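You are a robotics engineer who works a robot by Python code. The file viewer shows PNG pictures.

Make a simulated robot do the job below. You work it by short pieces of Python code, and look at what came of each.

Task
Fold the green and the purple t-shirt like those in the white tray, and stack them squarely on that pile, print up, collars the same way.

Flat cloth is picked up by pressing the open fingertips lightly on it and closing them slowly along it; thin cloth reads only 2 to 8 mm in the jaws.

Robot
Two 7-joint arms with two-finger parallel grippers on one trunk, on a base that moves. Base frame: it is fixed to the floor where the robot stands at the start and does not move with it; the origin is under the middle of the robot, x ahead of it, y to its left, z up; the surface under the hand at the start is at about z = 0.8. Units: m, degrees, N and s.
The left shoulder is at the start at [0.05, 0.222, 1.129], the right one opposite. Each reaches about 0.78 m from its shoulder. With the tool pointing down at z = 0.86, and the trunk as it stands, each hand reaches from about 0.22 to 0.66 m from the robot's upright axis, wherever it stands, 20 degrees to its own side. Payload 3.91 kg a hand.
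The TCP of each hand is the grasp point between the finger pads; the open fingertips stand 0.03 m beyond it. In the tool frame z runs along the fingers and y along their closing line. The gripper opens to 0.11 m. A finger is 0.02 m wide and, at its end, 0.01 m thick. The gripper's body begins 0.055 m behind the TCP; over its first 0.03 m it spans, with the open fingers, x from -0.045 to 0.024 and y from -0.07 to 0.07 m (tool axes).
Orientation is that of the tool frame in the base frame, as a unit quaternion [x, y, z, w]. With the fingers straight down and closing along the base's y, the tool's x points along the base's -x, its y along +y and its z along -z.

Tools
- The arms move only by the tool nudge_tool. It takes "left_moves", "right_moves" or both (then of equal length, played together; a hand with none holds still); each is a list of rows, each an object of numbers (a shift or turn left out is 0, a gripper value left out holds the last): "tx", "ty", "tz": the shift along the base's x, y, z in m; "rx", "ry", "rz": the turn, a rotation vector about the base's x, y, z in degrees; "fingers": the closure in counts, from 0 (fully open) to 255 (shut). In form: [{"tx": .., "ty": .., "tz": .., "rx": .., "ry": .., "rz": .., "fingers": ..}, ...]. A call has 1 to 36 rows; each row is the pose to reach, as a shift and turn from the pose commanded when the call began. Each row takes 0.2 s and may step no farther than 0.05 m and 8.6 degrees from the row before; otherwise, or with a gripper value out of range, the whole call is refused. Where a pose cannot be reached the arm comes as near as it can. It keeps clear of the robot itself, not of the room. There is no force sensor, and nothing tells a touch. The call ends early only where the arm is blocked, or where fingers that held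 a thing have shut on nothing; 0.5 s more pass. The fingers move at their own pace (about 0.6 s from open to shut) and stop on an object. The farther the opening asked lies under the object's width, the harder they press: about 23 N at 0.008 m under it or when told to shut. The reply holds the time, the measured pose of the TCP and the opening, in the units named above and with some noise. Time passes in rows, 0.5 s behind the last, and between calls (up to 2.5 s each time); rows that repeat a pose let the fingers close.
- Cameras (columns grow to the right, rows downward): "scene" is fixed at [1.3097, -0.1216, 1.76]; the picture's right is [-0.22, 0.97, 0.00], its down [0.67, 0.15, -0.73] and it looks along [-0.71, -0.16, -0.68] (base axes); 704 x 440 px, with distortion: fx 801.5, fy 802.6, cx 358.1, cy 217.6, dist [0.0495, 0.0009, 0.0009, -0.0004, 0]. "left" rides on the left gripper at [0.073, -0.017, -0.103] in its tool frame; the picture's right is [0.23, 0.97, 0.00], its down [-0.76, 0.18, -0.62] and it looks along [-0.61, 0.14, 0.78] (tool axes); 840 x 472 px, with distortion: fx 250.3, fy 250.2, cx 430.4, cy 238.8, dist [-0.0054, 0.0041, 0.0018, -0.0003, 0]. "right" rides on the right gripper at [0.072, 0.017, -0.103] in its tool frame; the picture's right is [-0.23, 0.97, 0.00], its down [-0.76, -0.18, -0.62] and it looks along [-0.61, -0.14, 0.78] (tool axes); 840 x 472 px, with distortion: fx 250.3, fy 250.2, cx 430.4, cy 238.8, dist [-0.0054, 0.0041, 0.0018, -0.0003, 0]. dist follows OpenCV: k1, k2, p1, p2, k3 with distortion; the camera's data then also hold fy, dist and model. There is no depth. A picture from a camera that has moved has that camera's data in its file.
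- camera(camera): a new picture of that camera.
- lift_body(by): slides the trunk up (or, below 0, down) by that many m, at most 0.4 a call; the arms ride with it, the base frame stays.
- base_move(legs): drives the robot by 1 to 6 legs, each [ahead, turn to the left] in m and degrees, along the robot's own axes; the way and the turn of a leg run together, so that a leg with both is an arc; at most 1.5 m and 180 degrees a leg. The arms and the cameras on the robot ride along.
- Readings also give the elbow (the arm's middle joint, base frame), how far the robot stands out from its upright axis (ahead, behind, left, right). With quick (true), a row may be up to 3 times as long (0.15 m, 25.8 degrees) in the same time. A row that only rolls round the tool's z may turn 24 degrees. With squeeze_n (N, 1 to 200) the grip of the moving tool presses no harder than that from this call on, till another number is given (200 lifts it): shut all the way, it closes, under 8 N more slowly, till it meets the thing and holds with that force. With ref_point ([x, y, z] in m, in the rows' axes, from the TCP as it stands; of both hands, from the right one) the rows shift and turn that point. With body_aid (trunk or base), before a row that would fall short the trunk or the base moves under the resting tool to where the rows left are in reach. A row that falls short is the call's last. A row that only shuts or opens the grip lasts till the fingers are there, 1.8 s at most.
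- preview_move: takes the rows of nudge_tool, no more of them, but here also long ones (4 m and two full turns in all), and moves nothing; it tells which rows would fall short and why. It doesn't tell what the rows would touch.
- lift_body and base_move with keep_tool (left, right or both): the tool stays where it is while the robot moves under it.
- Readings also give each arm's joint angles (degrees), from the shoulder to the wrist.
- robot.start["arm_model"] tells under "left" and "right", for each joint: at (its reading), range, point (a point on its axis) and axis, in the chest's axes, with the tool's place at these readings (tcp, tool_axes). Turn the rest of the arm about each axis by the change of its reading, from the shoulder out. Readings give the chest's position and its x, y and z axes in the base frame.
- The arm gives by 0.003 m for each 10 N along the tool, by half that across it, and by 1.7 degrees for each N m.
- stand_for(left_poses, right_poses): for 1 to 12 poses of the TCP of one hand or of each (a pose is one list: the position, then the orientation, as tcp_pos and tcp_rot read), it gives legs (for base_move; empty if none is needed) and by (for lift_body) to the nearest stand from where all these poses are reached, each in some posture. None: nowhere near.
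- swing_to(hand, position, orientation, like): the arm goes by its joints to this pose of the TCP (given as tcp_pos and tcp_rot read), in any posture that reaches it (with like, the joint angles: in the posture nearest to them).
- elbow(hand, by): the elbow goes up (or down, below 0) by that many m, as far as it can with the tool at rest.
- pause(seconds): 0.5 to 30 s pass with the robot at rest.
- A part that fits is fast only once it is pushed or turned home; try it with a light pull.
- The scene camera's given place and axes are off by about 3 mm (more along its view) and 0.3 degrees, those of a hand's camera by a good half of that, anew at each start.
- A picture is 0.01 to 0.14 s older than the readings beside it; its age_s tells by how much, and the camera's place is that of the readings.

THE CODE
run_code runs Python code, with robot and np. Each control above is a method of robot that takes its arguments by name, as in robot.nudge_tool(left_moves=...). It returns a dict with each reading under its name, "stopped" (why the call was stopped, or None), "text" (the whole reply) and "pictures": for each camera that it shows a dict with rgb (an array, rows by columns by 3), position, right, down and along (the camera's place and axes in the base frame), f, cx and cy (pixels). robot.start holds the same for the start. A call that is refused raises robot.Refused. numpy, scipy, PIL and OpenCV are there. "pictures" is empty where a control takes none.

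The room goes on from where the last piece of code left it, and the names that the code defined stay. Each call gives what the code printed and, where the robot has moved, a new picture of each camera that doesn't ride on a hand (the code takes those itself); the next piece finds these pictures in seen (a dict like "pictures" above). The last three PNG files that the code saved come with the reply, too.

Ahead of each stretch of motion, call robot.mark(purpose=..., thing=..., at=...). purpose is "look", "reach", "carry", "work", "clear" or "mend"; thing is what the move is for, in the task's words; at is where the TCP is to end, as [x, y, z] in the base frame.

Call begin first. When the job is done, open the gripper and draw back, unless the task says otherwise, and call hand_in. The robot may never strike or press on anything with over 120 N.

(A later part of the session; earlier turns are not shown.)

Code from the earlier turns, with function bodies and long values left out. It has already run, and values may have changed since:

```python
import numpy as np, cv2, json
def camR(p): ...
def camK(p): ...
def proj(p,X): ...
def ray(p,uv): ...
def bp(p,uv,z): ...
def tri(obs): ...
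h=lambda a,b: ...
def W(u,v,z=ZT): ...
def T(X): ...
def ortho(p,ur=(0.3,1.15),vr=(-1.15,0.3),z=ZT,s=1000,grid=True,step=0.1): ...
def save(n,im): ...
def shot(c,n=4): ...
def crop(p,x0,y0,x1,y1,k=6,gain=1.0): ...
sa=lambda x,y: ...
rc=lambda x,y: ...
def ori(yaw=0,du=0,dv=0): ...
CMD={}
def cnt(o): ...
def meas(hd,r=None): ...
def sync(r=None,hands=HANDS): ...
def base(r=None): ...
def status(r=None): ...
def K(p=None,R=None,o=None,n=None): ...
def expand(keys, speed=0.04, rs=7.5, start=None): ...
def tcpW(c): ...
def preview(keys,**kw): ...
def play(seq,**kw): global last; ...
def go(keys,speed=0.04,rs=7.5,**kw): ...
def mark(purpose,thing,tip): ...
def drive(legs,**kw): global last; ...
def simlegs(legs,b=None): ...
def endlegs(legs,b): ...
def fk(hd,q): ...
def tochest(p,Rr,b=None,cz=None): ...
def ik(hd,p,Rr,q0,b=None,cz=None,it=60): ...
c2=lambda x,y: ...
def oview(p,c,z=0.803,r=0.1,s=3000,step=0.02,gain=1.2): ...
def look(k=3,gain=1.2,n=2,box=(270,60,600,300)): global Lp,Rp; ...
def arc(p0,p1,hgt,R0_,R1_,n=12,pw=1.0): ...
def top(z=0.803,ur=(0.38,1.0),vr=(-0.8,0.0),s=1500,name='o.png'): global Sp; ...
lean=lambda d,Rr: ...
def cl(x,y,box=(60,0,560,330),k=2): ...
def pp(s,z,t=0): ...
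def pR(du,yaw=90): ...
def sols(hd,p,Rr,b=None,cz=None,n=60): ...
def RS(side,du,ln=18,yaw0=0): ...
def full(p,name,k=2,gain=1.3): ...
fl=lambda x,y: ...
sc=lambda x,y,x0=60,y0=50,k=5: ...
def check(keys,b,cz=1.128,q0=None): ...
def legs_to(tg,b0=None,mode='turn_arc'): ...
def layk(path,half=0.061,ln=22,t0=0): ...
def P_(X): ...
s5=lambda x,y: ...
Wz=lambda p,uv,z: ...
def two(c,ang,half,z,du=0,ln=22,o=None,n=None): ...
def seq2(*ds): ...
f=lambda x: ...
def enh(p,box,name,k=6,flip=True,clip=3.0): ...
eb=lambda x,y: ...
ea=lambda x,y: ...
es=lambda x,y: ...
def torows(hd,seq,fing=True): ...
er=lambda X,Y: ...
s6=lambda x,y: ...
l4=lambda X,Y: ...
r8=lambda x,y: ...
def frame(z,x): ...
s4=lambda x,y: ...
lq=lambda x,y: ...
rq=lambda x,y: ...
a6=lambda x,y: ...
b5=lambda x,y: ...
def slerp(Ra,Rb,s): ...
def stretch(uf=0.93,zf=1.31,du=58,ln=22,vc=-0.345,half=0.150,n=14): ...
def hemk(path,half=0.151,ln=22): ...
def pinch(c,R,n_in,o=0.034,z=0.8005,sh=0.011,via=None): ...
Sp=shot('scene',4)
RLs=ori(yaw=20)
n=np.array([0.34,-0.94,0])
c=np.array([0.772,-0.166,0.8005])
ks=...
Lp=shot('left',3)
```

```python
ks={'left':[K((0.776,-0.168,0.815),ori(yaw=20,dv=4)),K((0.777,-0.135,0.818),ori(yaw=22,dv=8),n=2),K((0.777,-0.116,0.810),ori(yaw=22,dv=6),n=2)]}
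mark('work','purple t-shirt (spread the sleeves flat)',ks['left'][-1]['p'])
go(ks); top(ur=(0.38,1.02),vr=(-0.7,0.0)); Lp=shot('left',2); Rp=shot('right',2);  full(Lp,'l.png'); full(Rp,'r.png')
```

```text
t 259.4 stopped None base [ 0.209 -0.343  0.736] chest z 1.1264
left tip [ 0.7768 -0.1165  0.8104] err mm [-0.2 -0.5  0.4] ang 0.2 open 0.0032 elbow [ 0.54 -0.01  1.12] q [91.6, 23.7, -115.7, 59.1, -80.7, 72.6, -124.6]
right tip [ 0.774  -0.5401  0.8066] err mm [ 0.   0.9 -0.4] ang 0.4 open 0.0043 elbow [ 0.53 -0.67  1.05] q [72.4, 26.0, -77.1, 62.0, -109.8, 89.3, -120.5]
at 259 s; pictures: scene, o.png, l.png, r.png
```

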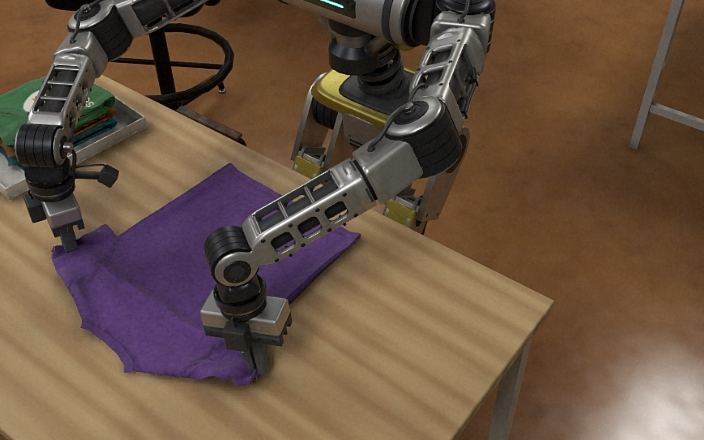

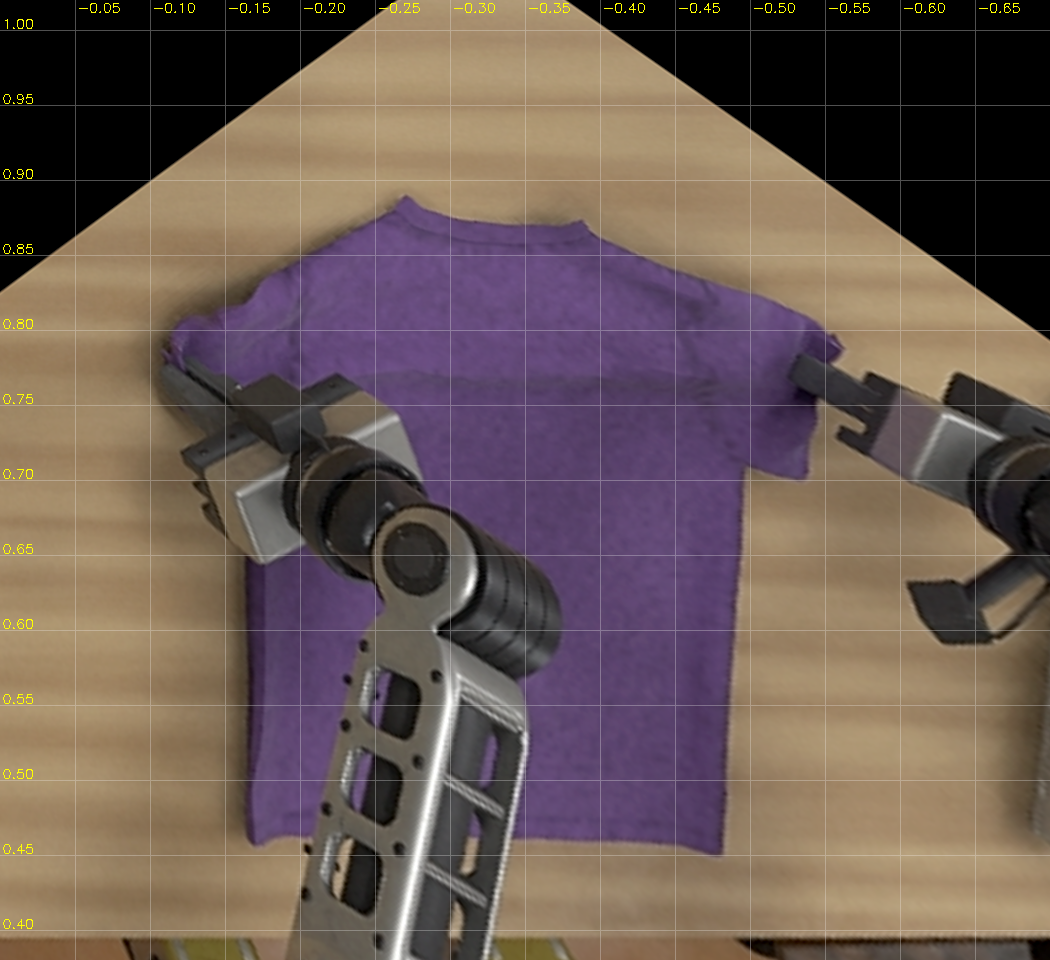

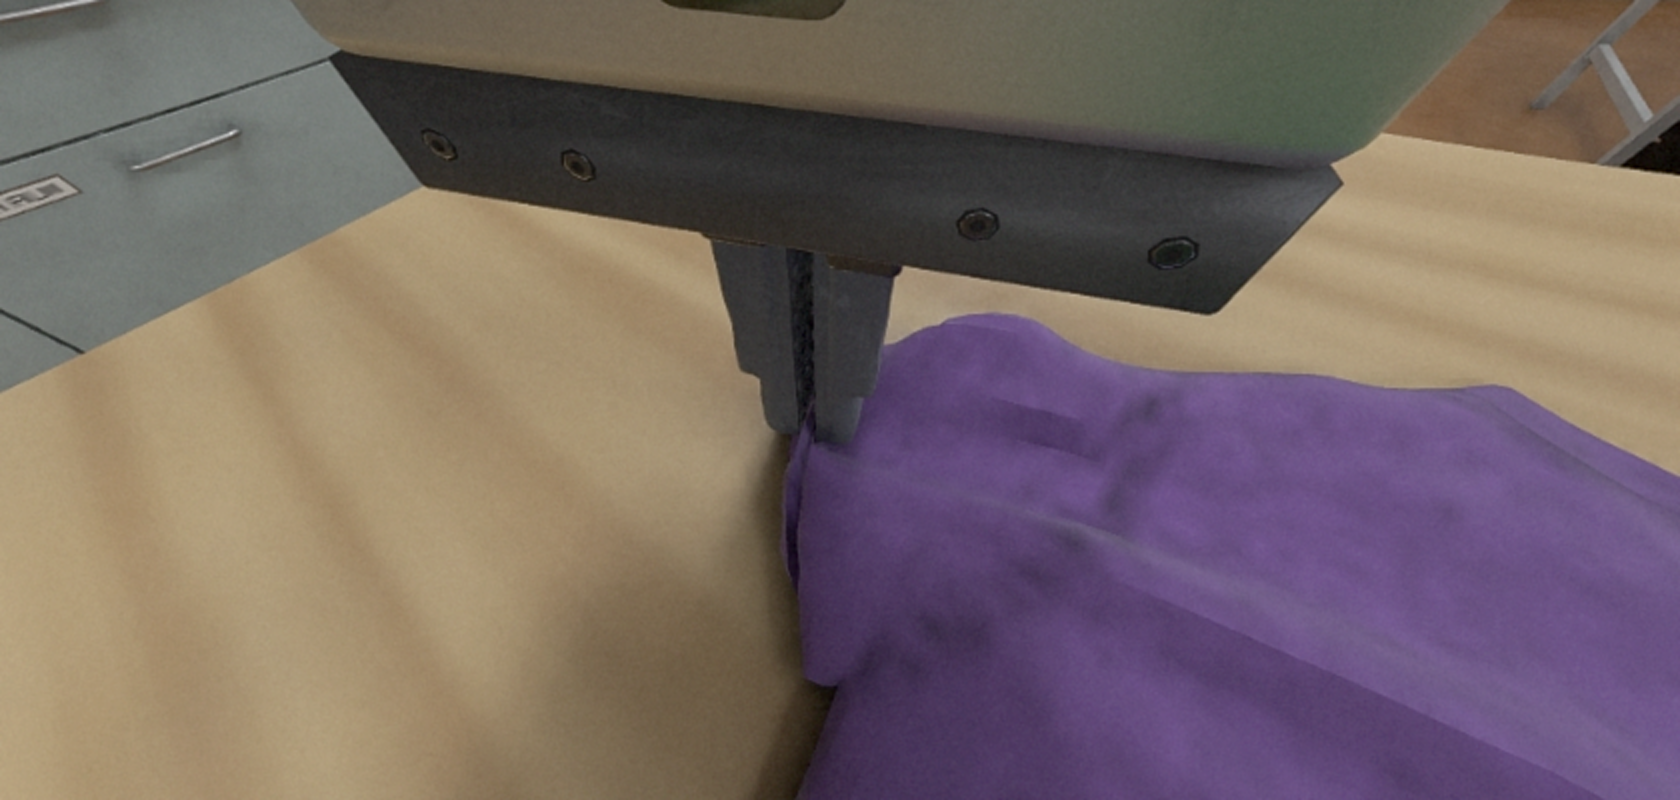

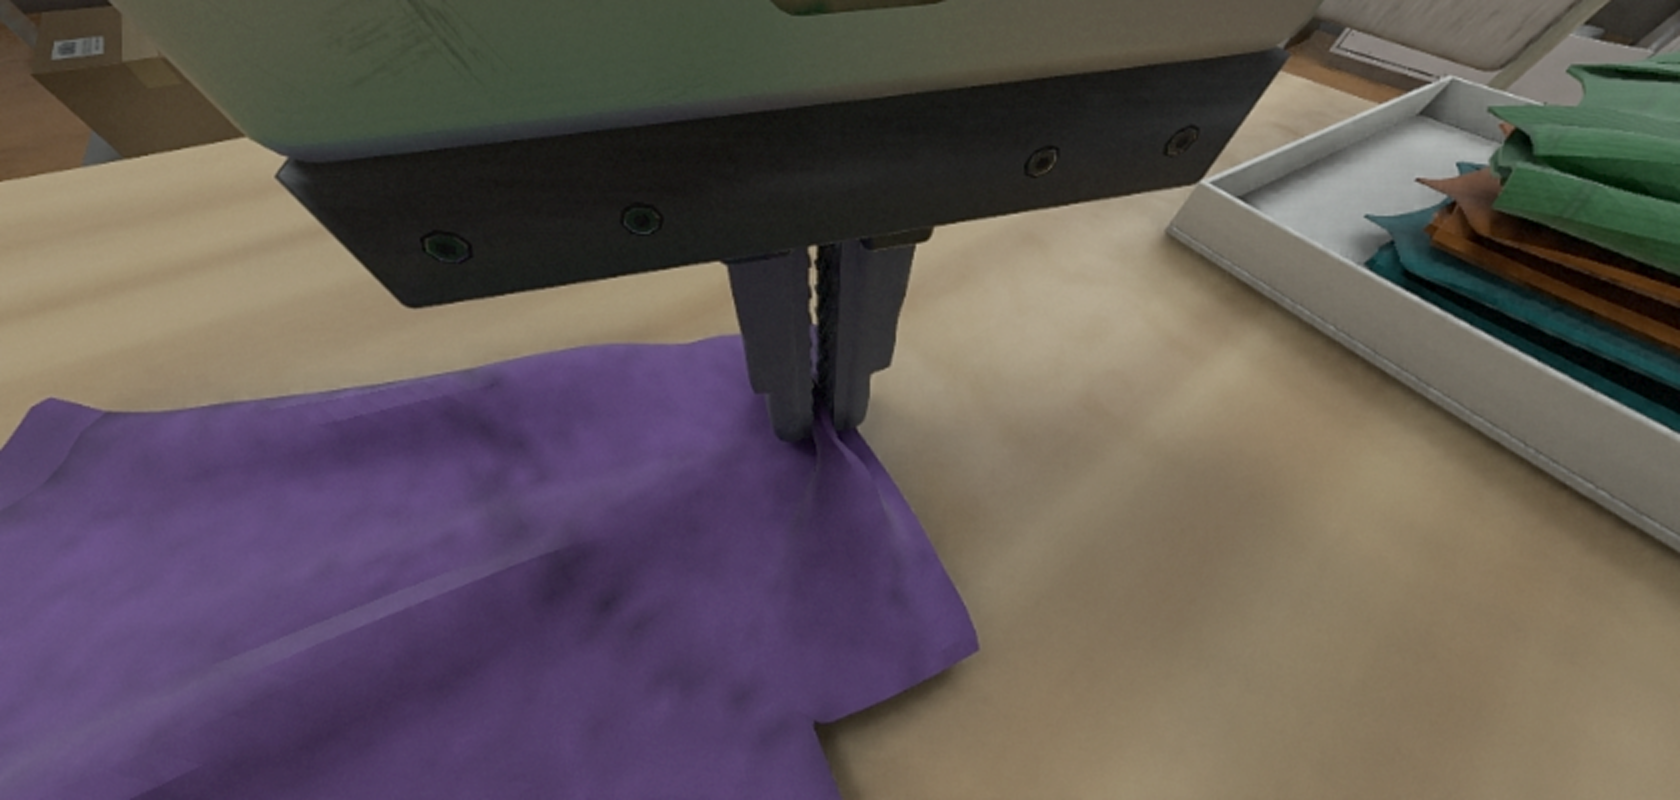

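```python
ks={'right':[K((0.769,-0.551,0.807),ori(yaw=-24,dv=-2),0.030,3),K((0.762,-0.553,0.845),ori(yaw=-22),0.034),K((0.62,-0.42,0.89),ori(yaw=-10,dv=5),0.034),K((0.49,-0.23,0.875),ori(yaw=0),0.034),K((0.474,-0.188,0.85),ori(yaw=0),0.034)],
    'left':[K((0.777,-0.119,0.809),ori(yaw=20,dv=4)),K(),K(),K(),K()]}
r=preview(ks)
if 'every row' in r['text']:
    mark('reach','purple t-shirt (left hem corner)',(0.474,-0.188,0.80))
    go(ks); Sp=shot('scene',4); Rp=shot('right',3)
    save('c.png',np.hstack([oview(Rp,(0.50,-0.21),0.804,0.1),oview(Sp,(0.50,-0.21),0.804,0.1)])); full(Rp,'r.png'); top(ur=(0.38,1.02),vr=(-0.7,0.0))
```

```text
rows 19 | every row is in reach
t 264.3 stopped None base [ 0.209 -0.343  0.736] chest z 1.1268
left tip [ 0.7767 -0.1195  0.8089] err mm [-0.3 -0.5 -0.1] ang 0.2 open 0.0032 elbow [ 0.53 -0.01  1.12] q [90.9, 24.2, -114.6, 58.6, -79.8, 72.1, -127.6]
right tip [ 0.4738 -0.1875  0.8504] err mm [-0.2  0.5  0.4] ang 0.2 open 0.0344 elbow [ 0.53 -0.47  1.05] q [73.5, -14.2, -88.6, 91.8, -106.1, 95.9, -74.3]
at 264 s; pictures: scene, c.png, r.png, o.png
```

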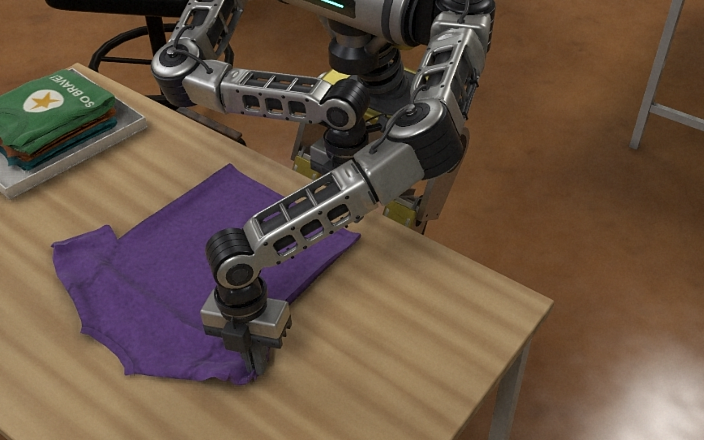

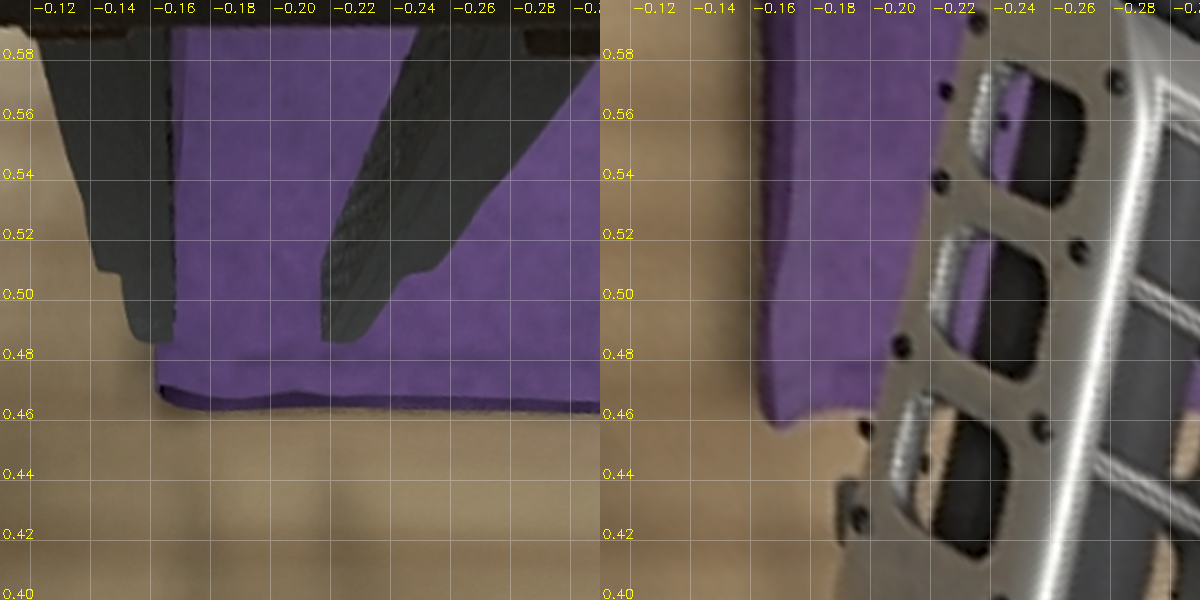

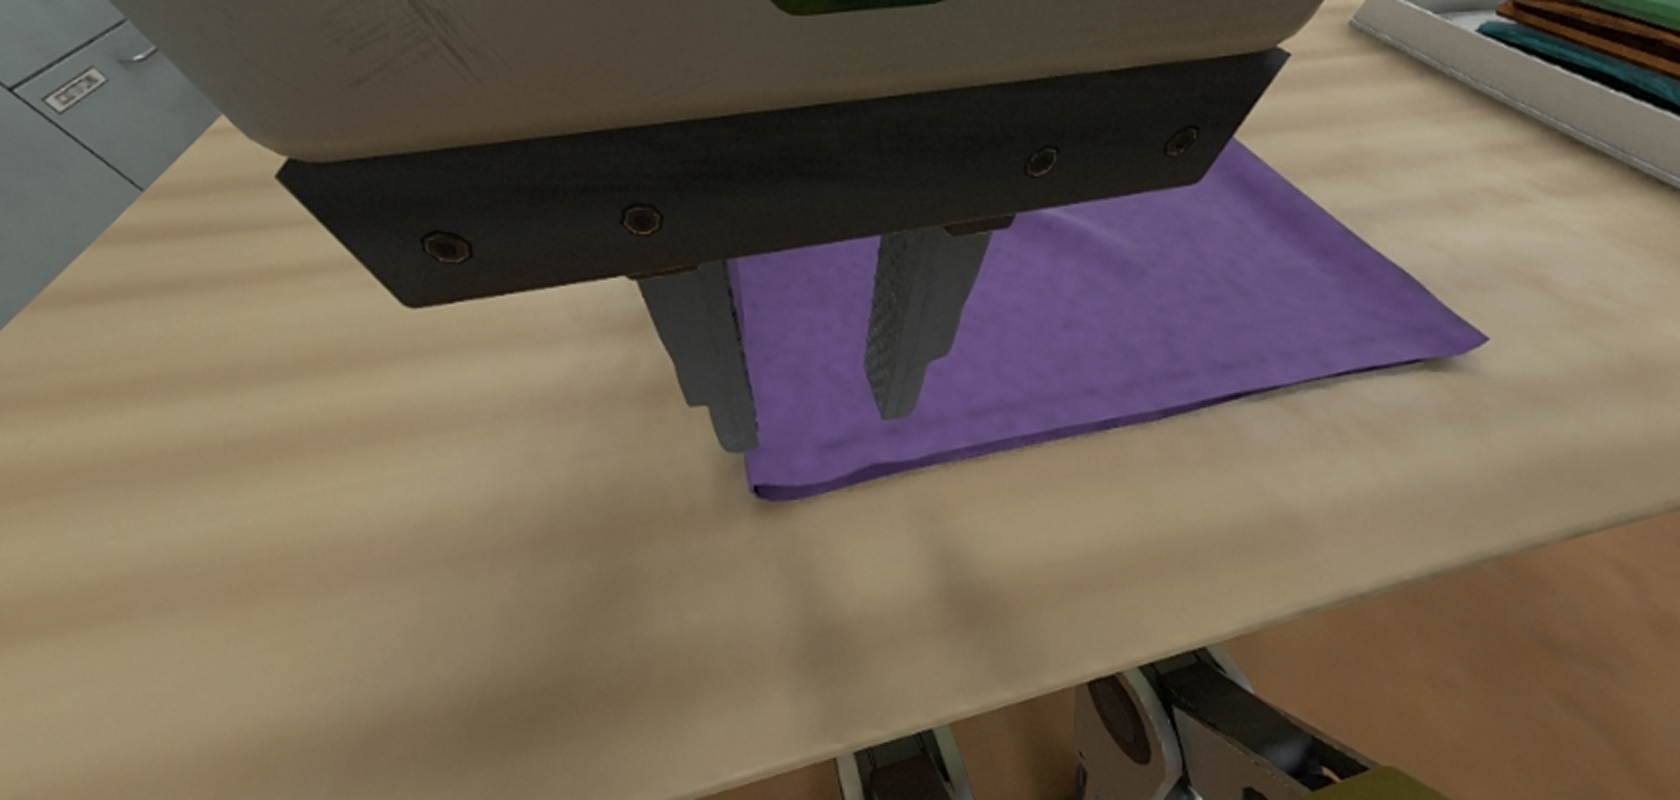

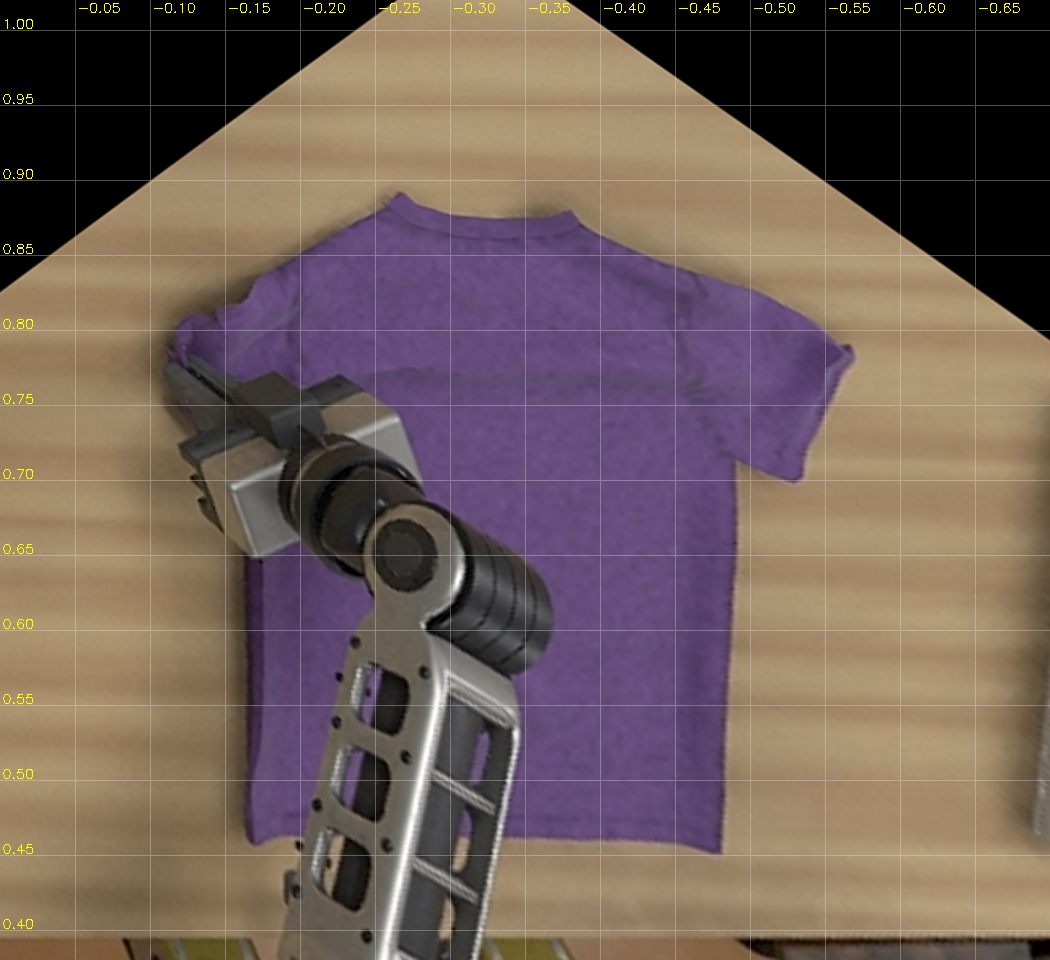

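```python
ks={'right':pinch((0.481,-0.183),ori(yaw=0),(0,-1))[1:]}
go(ks); Rp=shot('right',3); full(Rp,'r.png'); top(ur=(0.38,1.02),vr=(-0.7,0.0))
```

```text
t 272.4 stopped None base [ 0.209 -0.343  0.736] chest z 1.1259
left tip [ 0.7766 -0.1196  0.809 ] err mm [-0.4 -0.6 -0. ] ang 0.2 open 0.0032 elbow [ 0.53 -0.01  1.12] q [91.0, 24.2, -114.6, 58.7, -79.7, 72.2, -127.6]
right tip [ 0.4806 -0.1945  0.8023] err mm [-0.4  1.5  1.8] ang 0.4 open 0.005 elbow [ 0.53 -0.48  1.02] q [69.2, -11.9, -93.3, 90.4, -110.5, 90.9, -76.4]
at 272 s; pictures: scene, r.png, o.png
```

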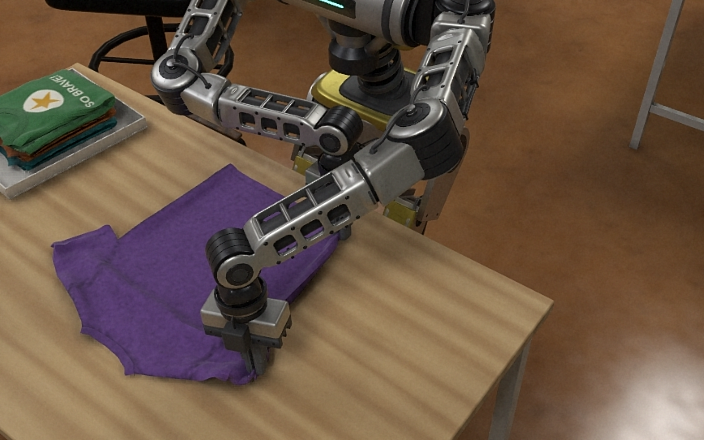

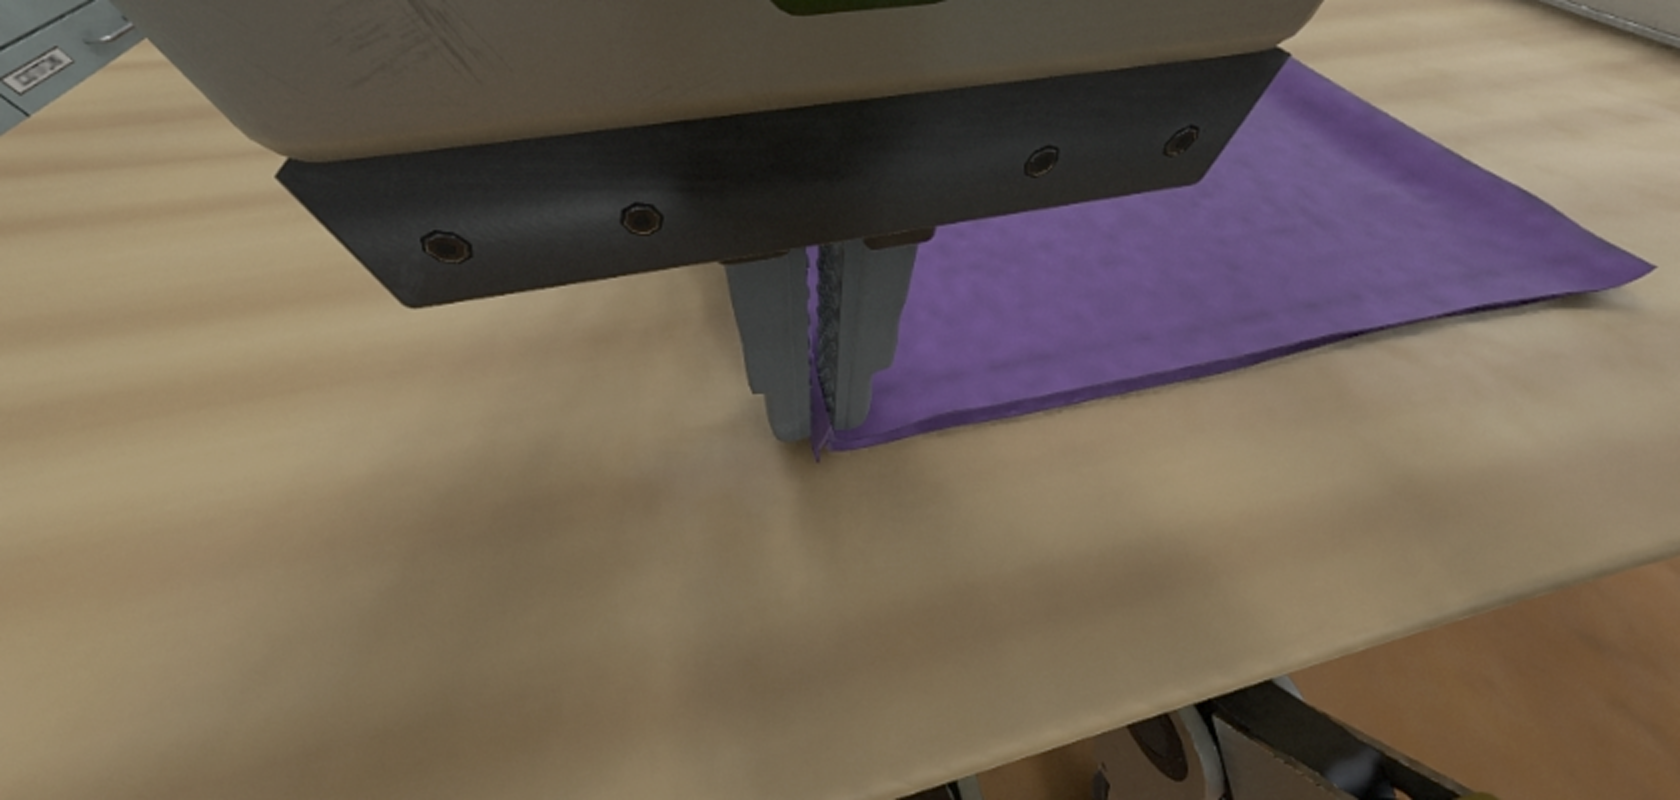

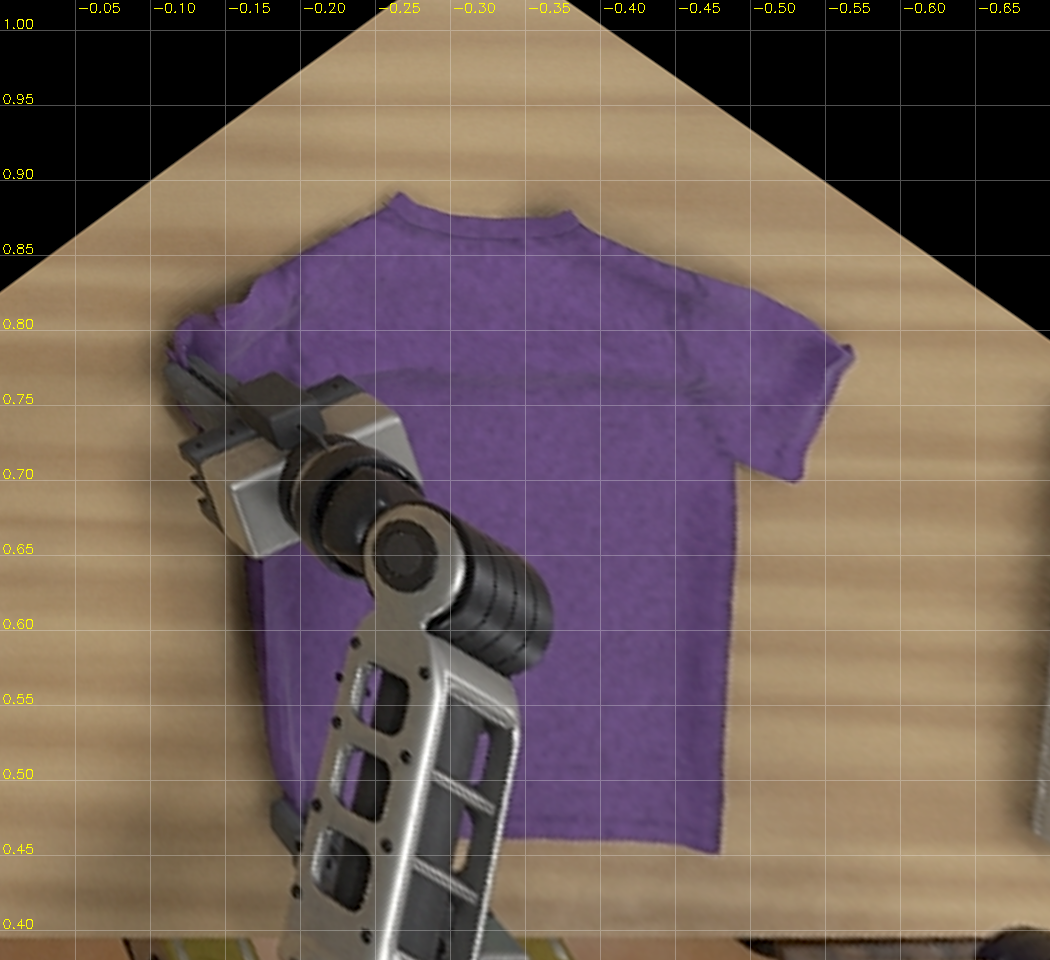

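```python
ks={'left':arc(CMD['left']['p'],(0.777,-0.345,0.82),0.087,CMD['left']['R'],ori(yaw=-15,du=25,dv=20),14),
    'right':arc((0.481,-0.195,0.803),(0.481,-0.264,0.814),0.028,CMD['right']['R'],ori(dv=35),14)}
r=preview(ks)
if 'every row' in r['text']:
    mark('work','purple t-shirt (fold the left side in)',ks['left'][-1]['p'])
    go(ks); top(ur=(0.38,1.02),vr=(-0.7,0.0)); Lp=shot('left',2); Rp=shot('right',2);  full(Lp,'l.png'); full(Rp,'r.png')
```

```text
rows 14 | every row is in reach
t 275.7 stopped None base [ 0.209 -0.343  0.736] chest z 1.1261
left tip [ 0.7763 -0.3449  0.8205] err mm [-0.7  0.1  0.5] ang 0.3 open 0.0029 elbow [ 0.54 -0.2   1.13] q [92.7, -12.2, -123.8, 56.5, -100.0, 72.8, -120.8]
right tip [ 0.4814 -0.2642  0.8148] err mm [ 0.4 -0.2  0.8] ang 0.3 open 0.005 elbow [ 0.5  -0.68  0.98] q [57.7, 26.9, -88.5, 124.4, -125.8, 60.2, -82.3]
at 276 s; pictures: scene, o.png, l.png, r.png
```

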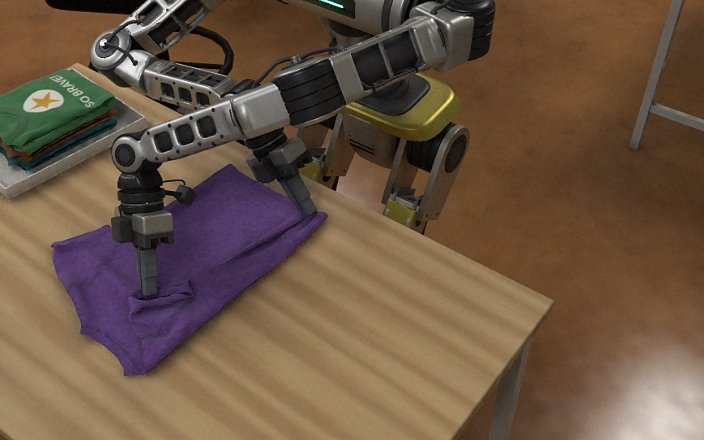

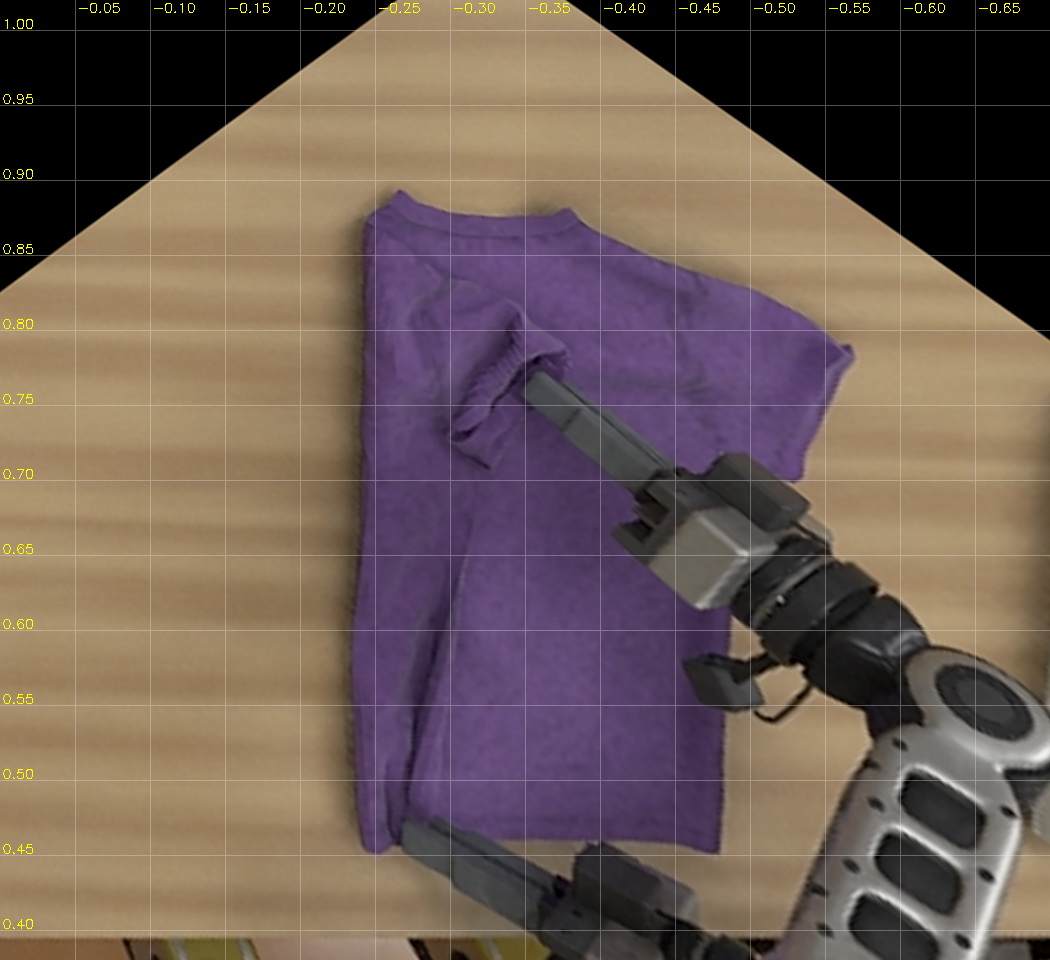

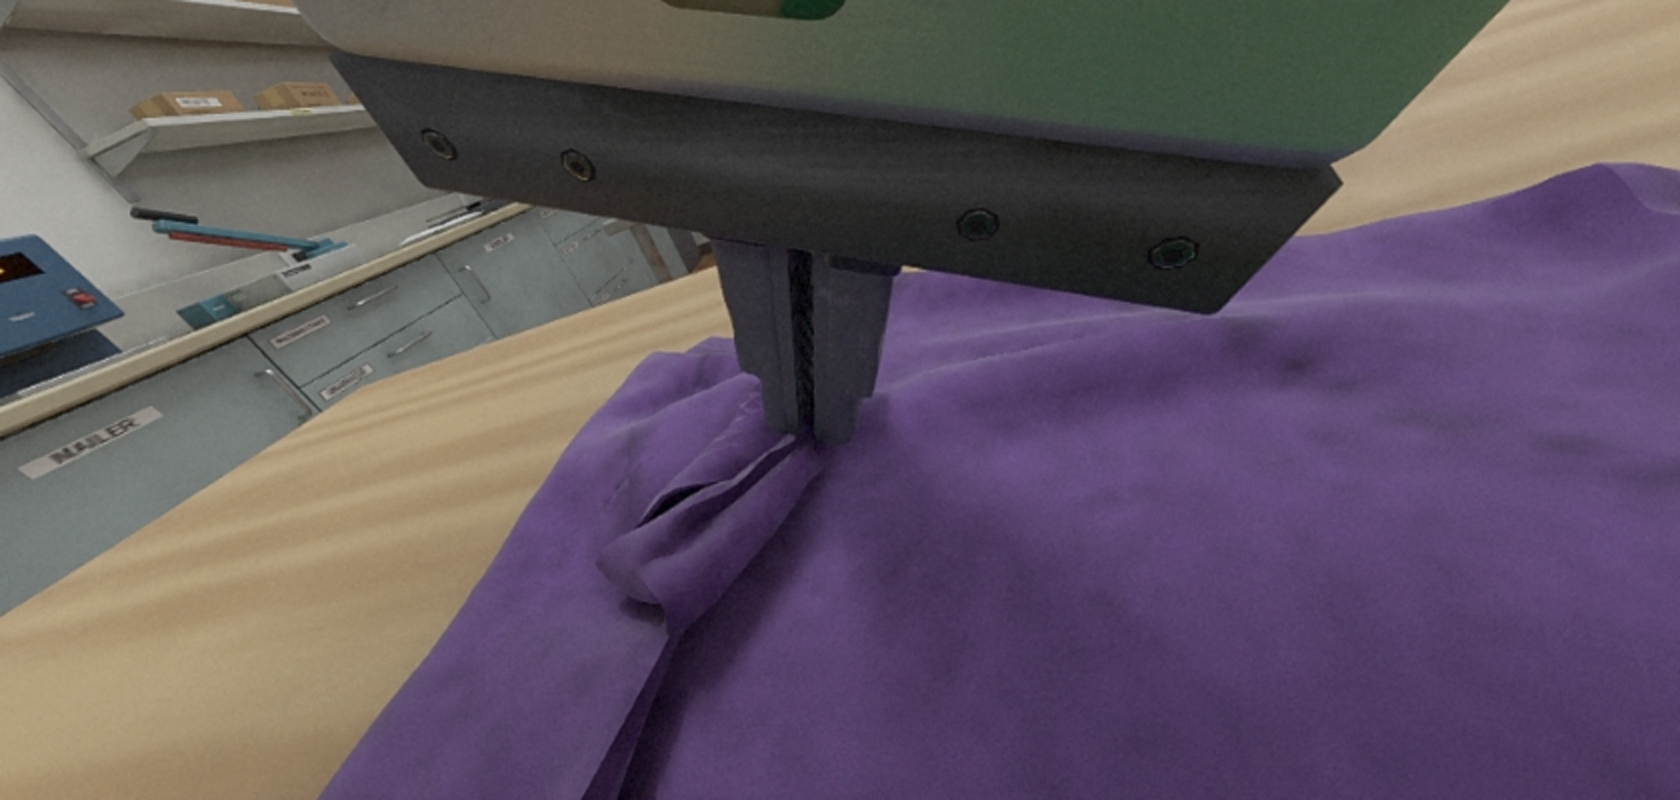

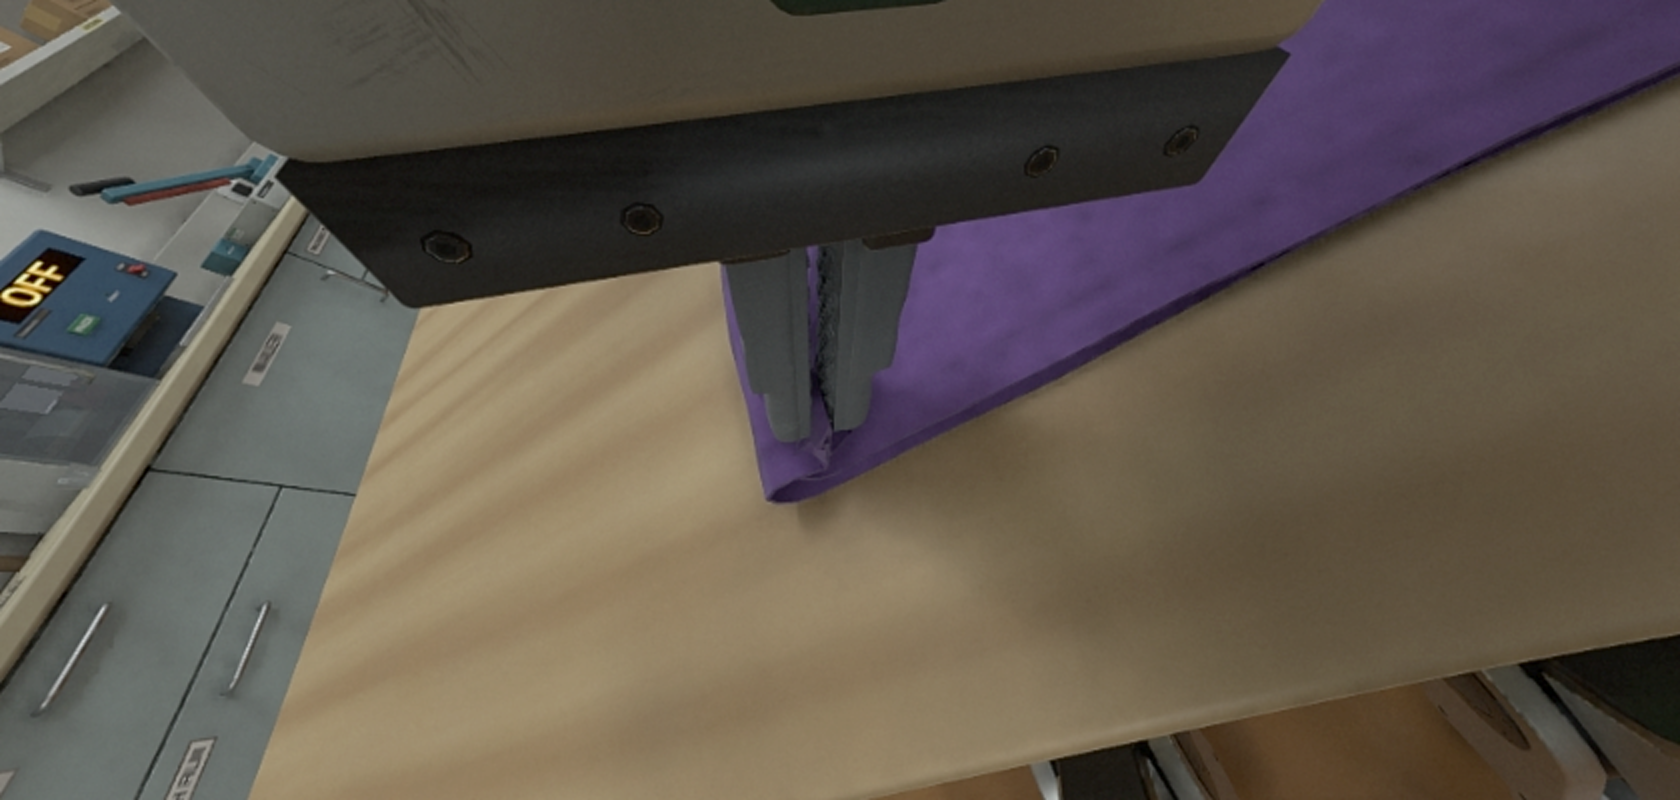

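```python
ks={'left':[K((0.775,-0.343,0.823),ori(yaw=-15,du=22,dv=8),0.034,2),K((0.768,-0.392,0.821),ori(yaw=-15,du=24,dv=4),0.034,3),K((0.75,-0.40,0.875),ori(yaw=-10,du=20),0.034),K((0.62,-0.38,0.91),ori(yaw=0,du=8),0.034),K((0.50,-0.42,0.89),ori(yaw=0),0.034),K((0.478,-0.456,0.85),ori(yaw=0),0.034)],
    'right':[K((0.481,-0.266,0.8145),ori(dv=12),0.030,2),K((0.481,-0.316,0.8128),ori(dv=4),0.030,3),K((0.48,-0.40,0.875),ori(dv=4),0.034),K((0.55,-0.59,0.92),ori(yaw=-8,dv=5),0.034),K((0.71,-0.60,0.90),ori(yaw=-18),0.034),K((0.765,-0.54,0.85),ori(yaw=-22),0.034)]}
r=preview(ks)
sq=expand(ks)
print([round(float(np.linalg.norm(a['p']-b['p'])),2) for a,b in zip(sq['left'],sq['right'])])
```

```text
rows 24 | every row is in reach
[0.31, 0.31, 0.3, 0.3, 0.3, 0.3, 0.3, 0.29, 0.28, 0.27, 0.24, 0.22, 0.2, 0.2, 0.2, 0.22, 0.2, 0.2, 0.22, 0.24, 0.28, 0.28, 0.29, 0.3]
at 276 s; pictures: scene
```

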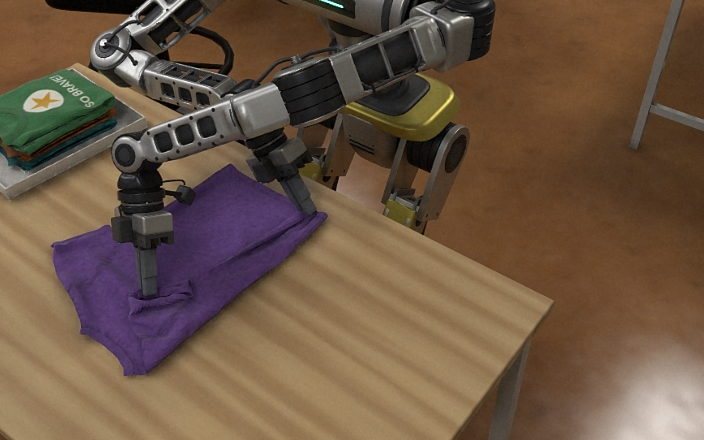

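```python
mark('reach','purple t-shirt (smooth the left flap, then right sleeve and hem corner)',(0.765,-0.54,0.80))
go(ks); top(ur=(0.38,1.02),vr=(-0.7,0.0)); Lp=shot('left',3); Rp=shot('right',3)
save('c.png',np.vstack([np.hstack([oview(Rp,(0.76,-0.52),0.805,0.1),oview(Sp,(0.76,-0.52),0.805,0.1)]),np.hstack([oview(Lp,(0.50,-0.44),0.804,0.1),oview(Sp,(0.50,-0.44),0.804,0.1)])]))
full(Rp,'r.png')
```

```text
t 281.1 stopped None base [ 0.209 -0.343  0.736] chest z 1.1265
left tip [ 0.4773 -0.4559  0.8501] err mm [-0.7  0.1  0.1] ang 0.2 open 0.0343 elbow [ 0.54 -0.19  1.16] q [97.1, -10.3, -105.7, 100.4, -85.9, 72.2, -71.6]
right tip [ 0.7649 -0.5395  0.8499] err mm [-0.1  0.5 -0.1] ang 0.3 open 0.0339 elbow [ 0.52 -0.7   1.07] q [77.5, 31.1, -79.1, 68.8, -101.7, 90.1, -120.5]
Traceback (most recent call last):
  File "code111", line 4, in <module>
    save('c.png',np.vstack([np.hstack([oview(Rp,(0.76,-0.52),0.805,0.1),oview(Sp,(0.76,-0.52),0.805,0.1)]),np.hstack([oview(Lp,(0.50,-0.44),0.804,0.1),oview(Sp,(0.50,-0.44),0.804,0.1)])]))
                 ~~~~~~~~~^^^^^^^^^^^^^^^^^^^^^^^^^^^^^^^^^^^^^^^^^^^^^^^^^^^^^^^^^^^^^^^^^^^^^^^^^^^^^^^^^^^^^^^^^^^^^^^^^^^^^^^^^^^^^^^^^^^^^^^^^^^^^^^^^^^^^^^^^^^^^^^^^^^^^^^^^^^^^^^^^
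ValueError: all the input array dimensions except for the concatenation axis must match exactly, but along dimension 1, the array at index 0 has size 1200 and the array at index 1 has size 1202
at 281 s; pictures: scene, o.png
```

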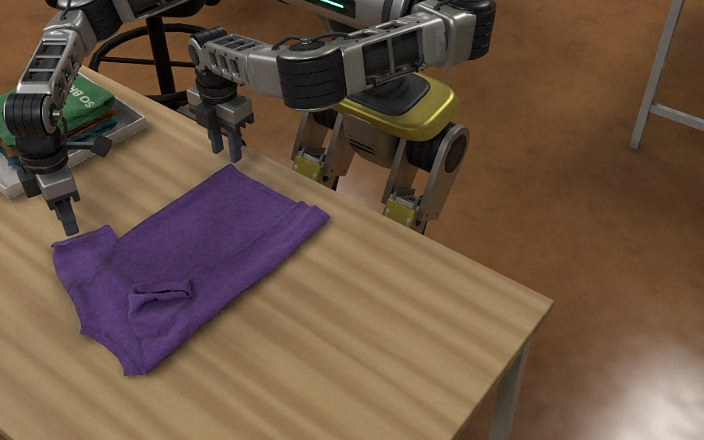

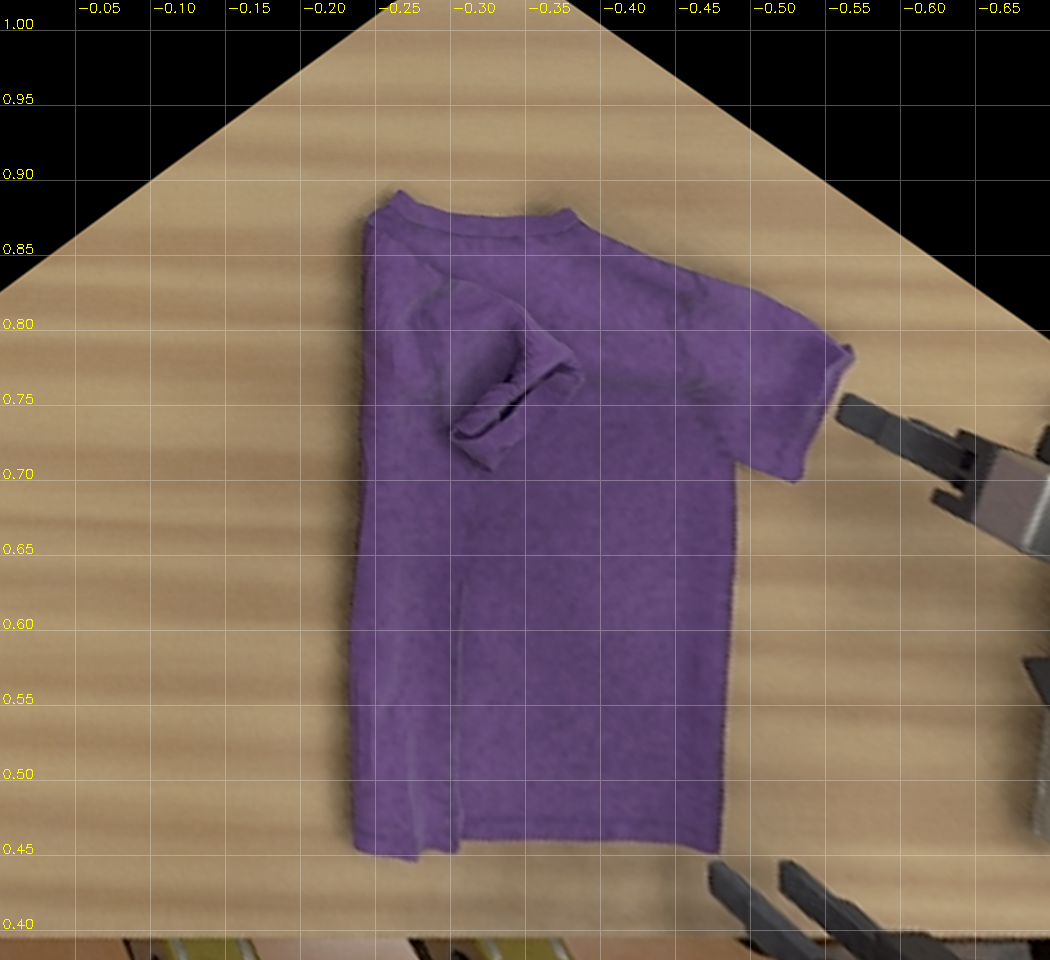

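```python
def ov(p,c,z,r=0.1,s=3000):
    n=int(round(2*r*s)); return oview(p,c,z,r,s)[:n,:n]
save('c.png',np.vstack([np.hstack([ov(Rp,(0.76,-0.52),0.805),ov(Sp,(0.76,-0.52),0.805)]),np.hstack([ov(Lp,(0.50,-0.44),0.804),ov(Sp,(0.50,-0.44),0.804)])]))
full(Rp,'r.png'); enh(Sp,(100,255,220,355),'a.png',9)
```

```text
at 281 s; pictures: c.png, r.png, a.png
```

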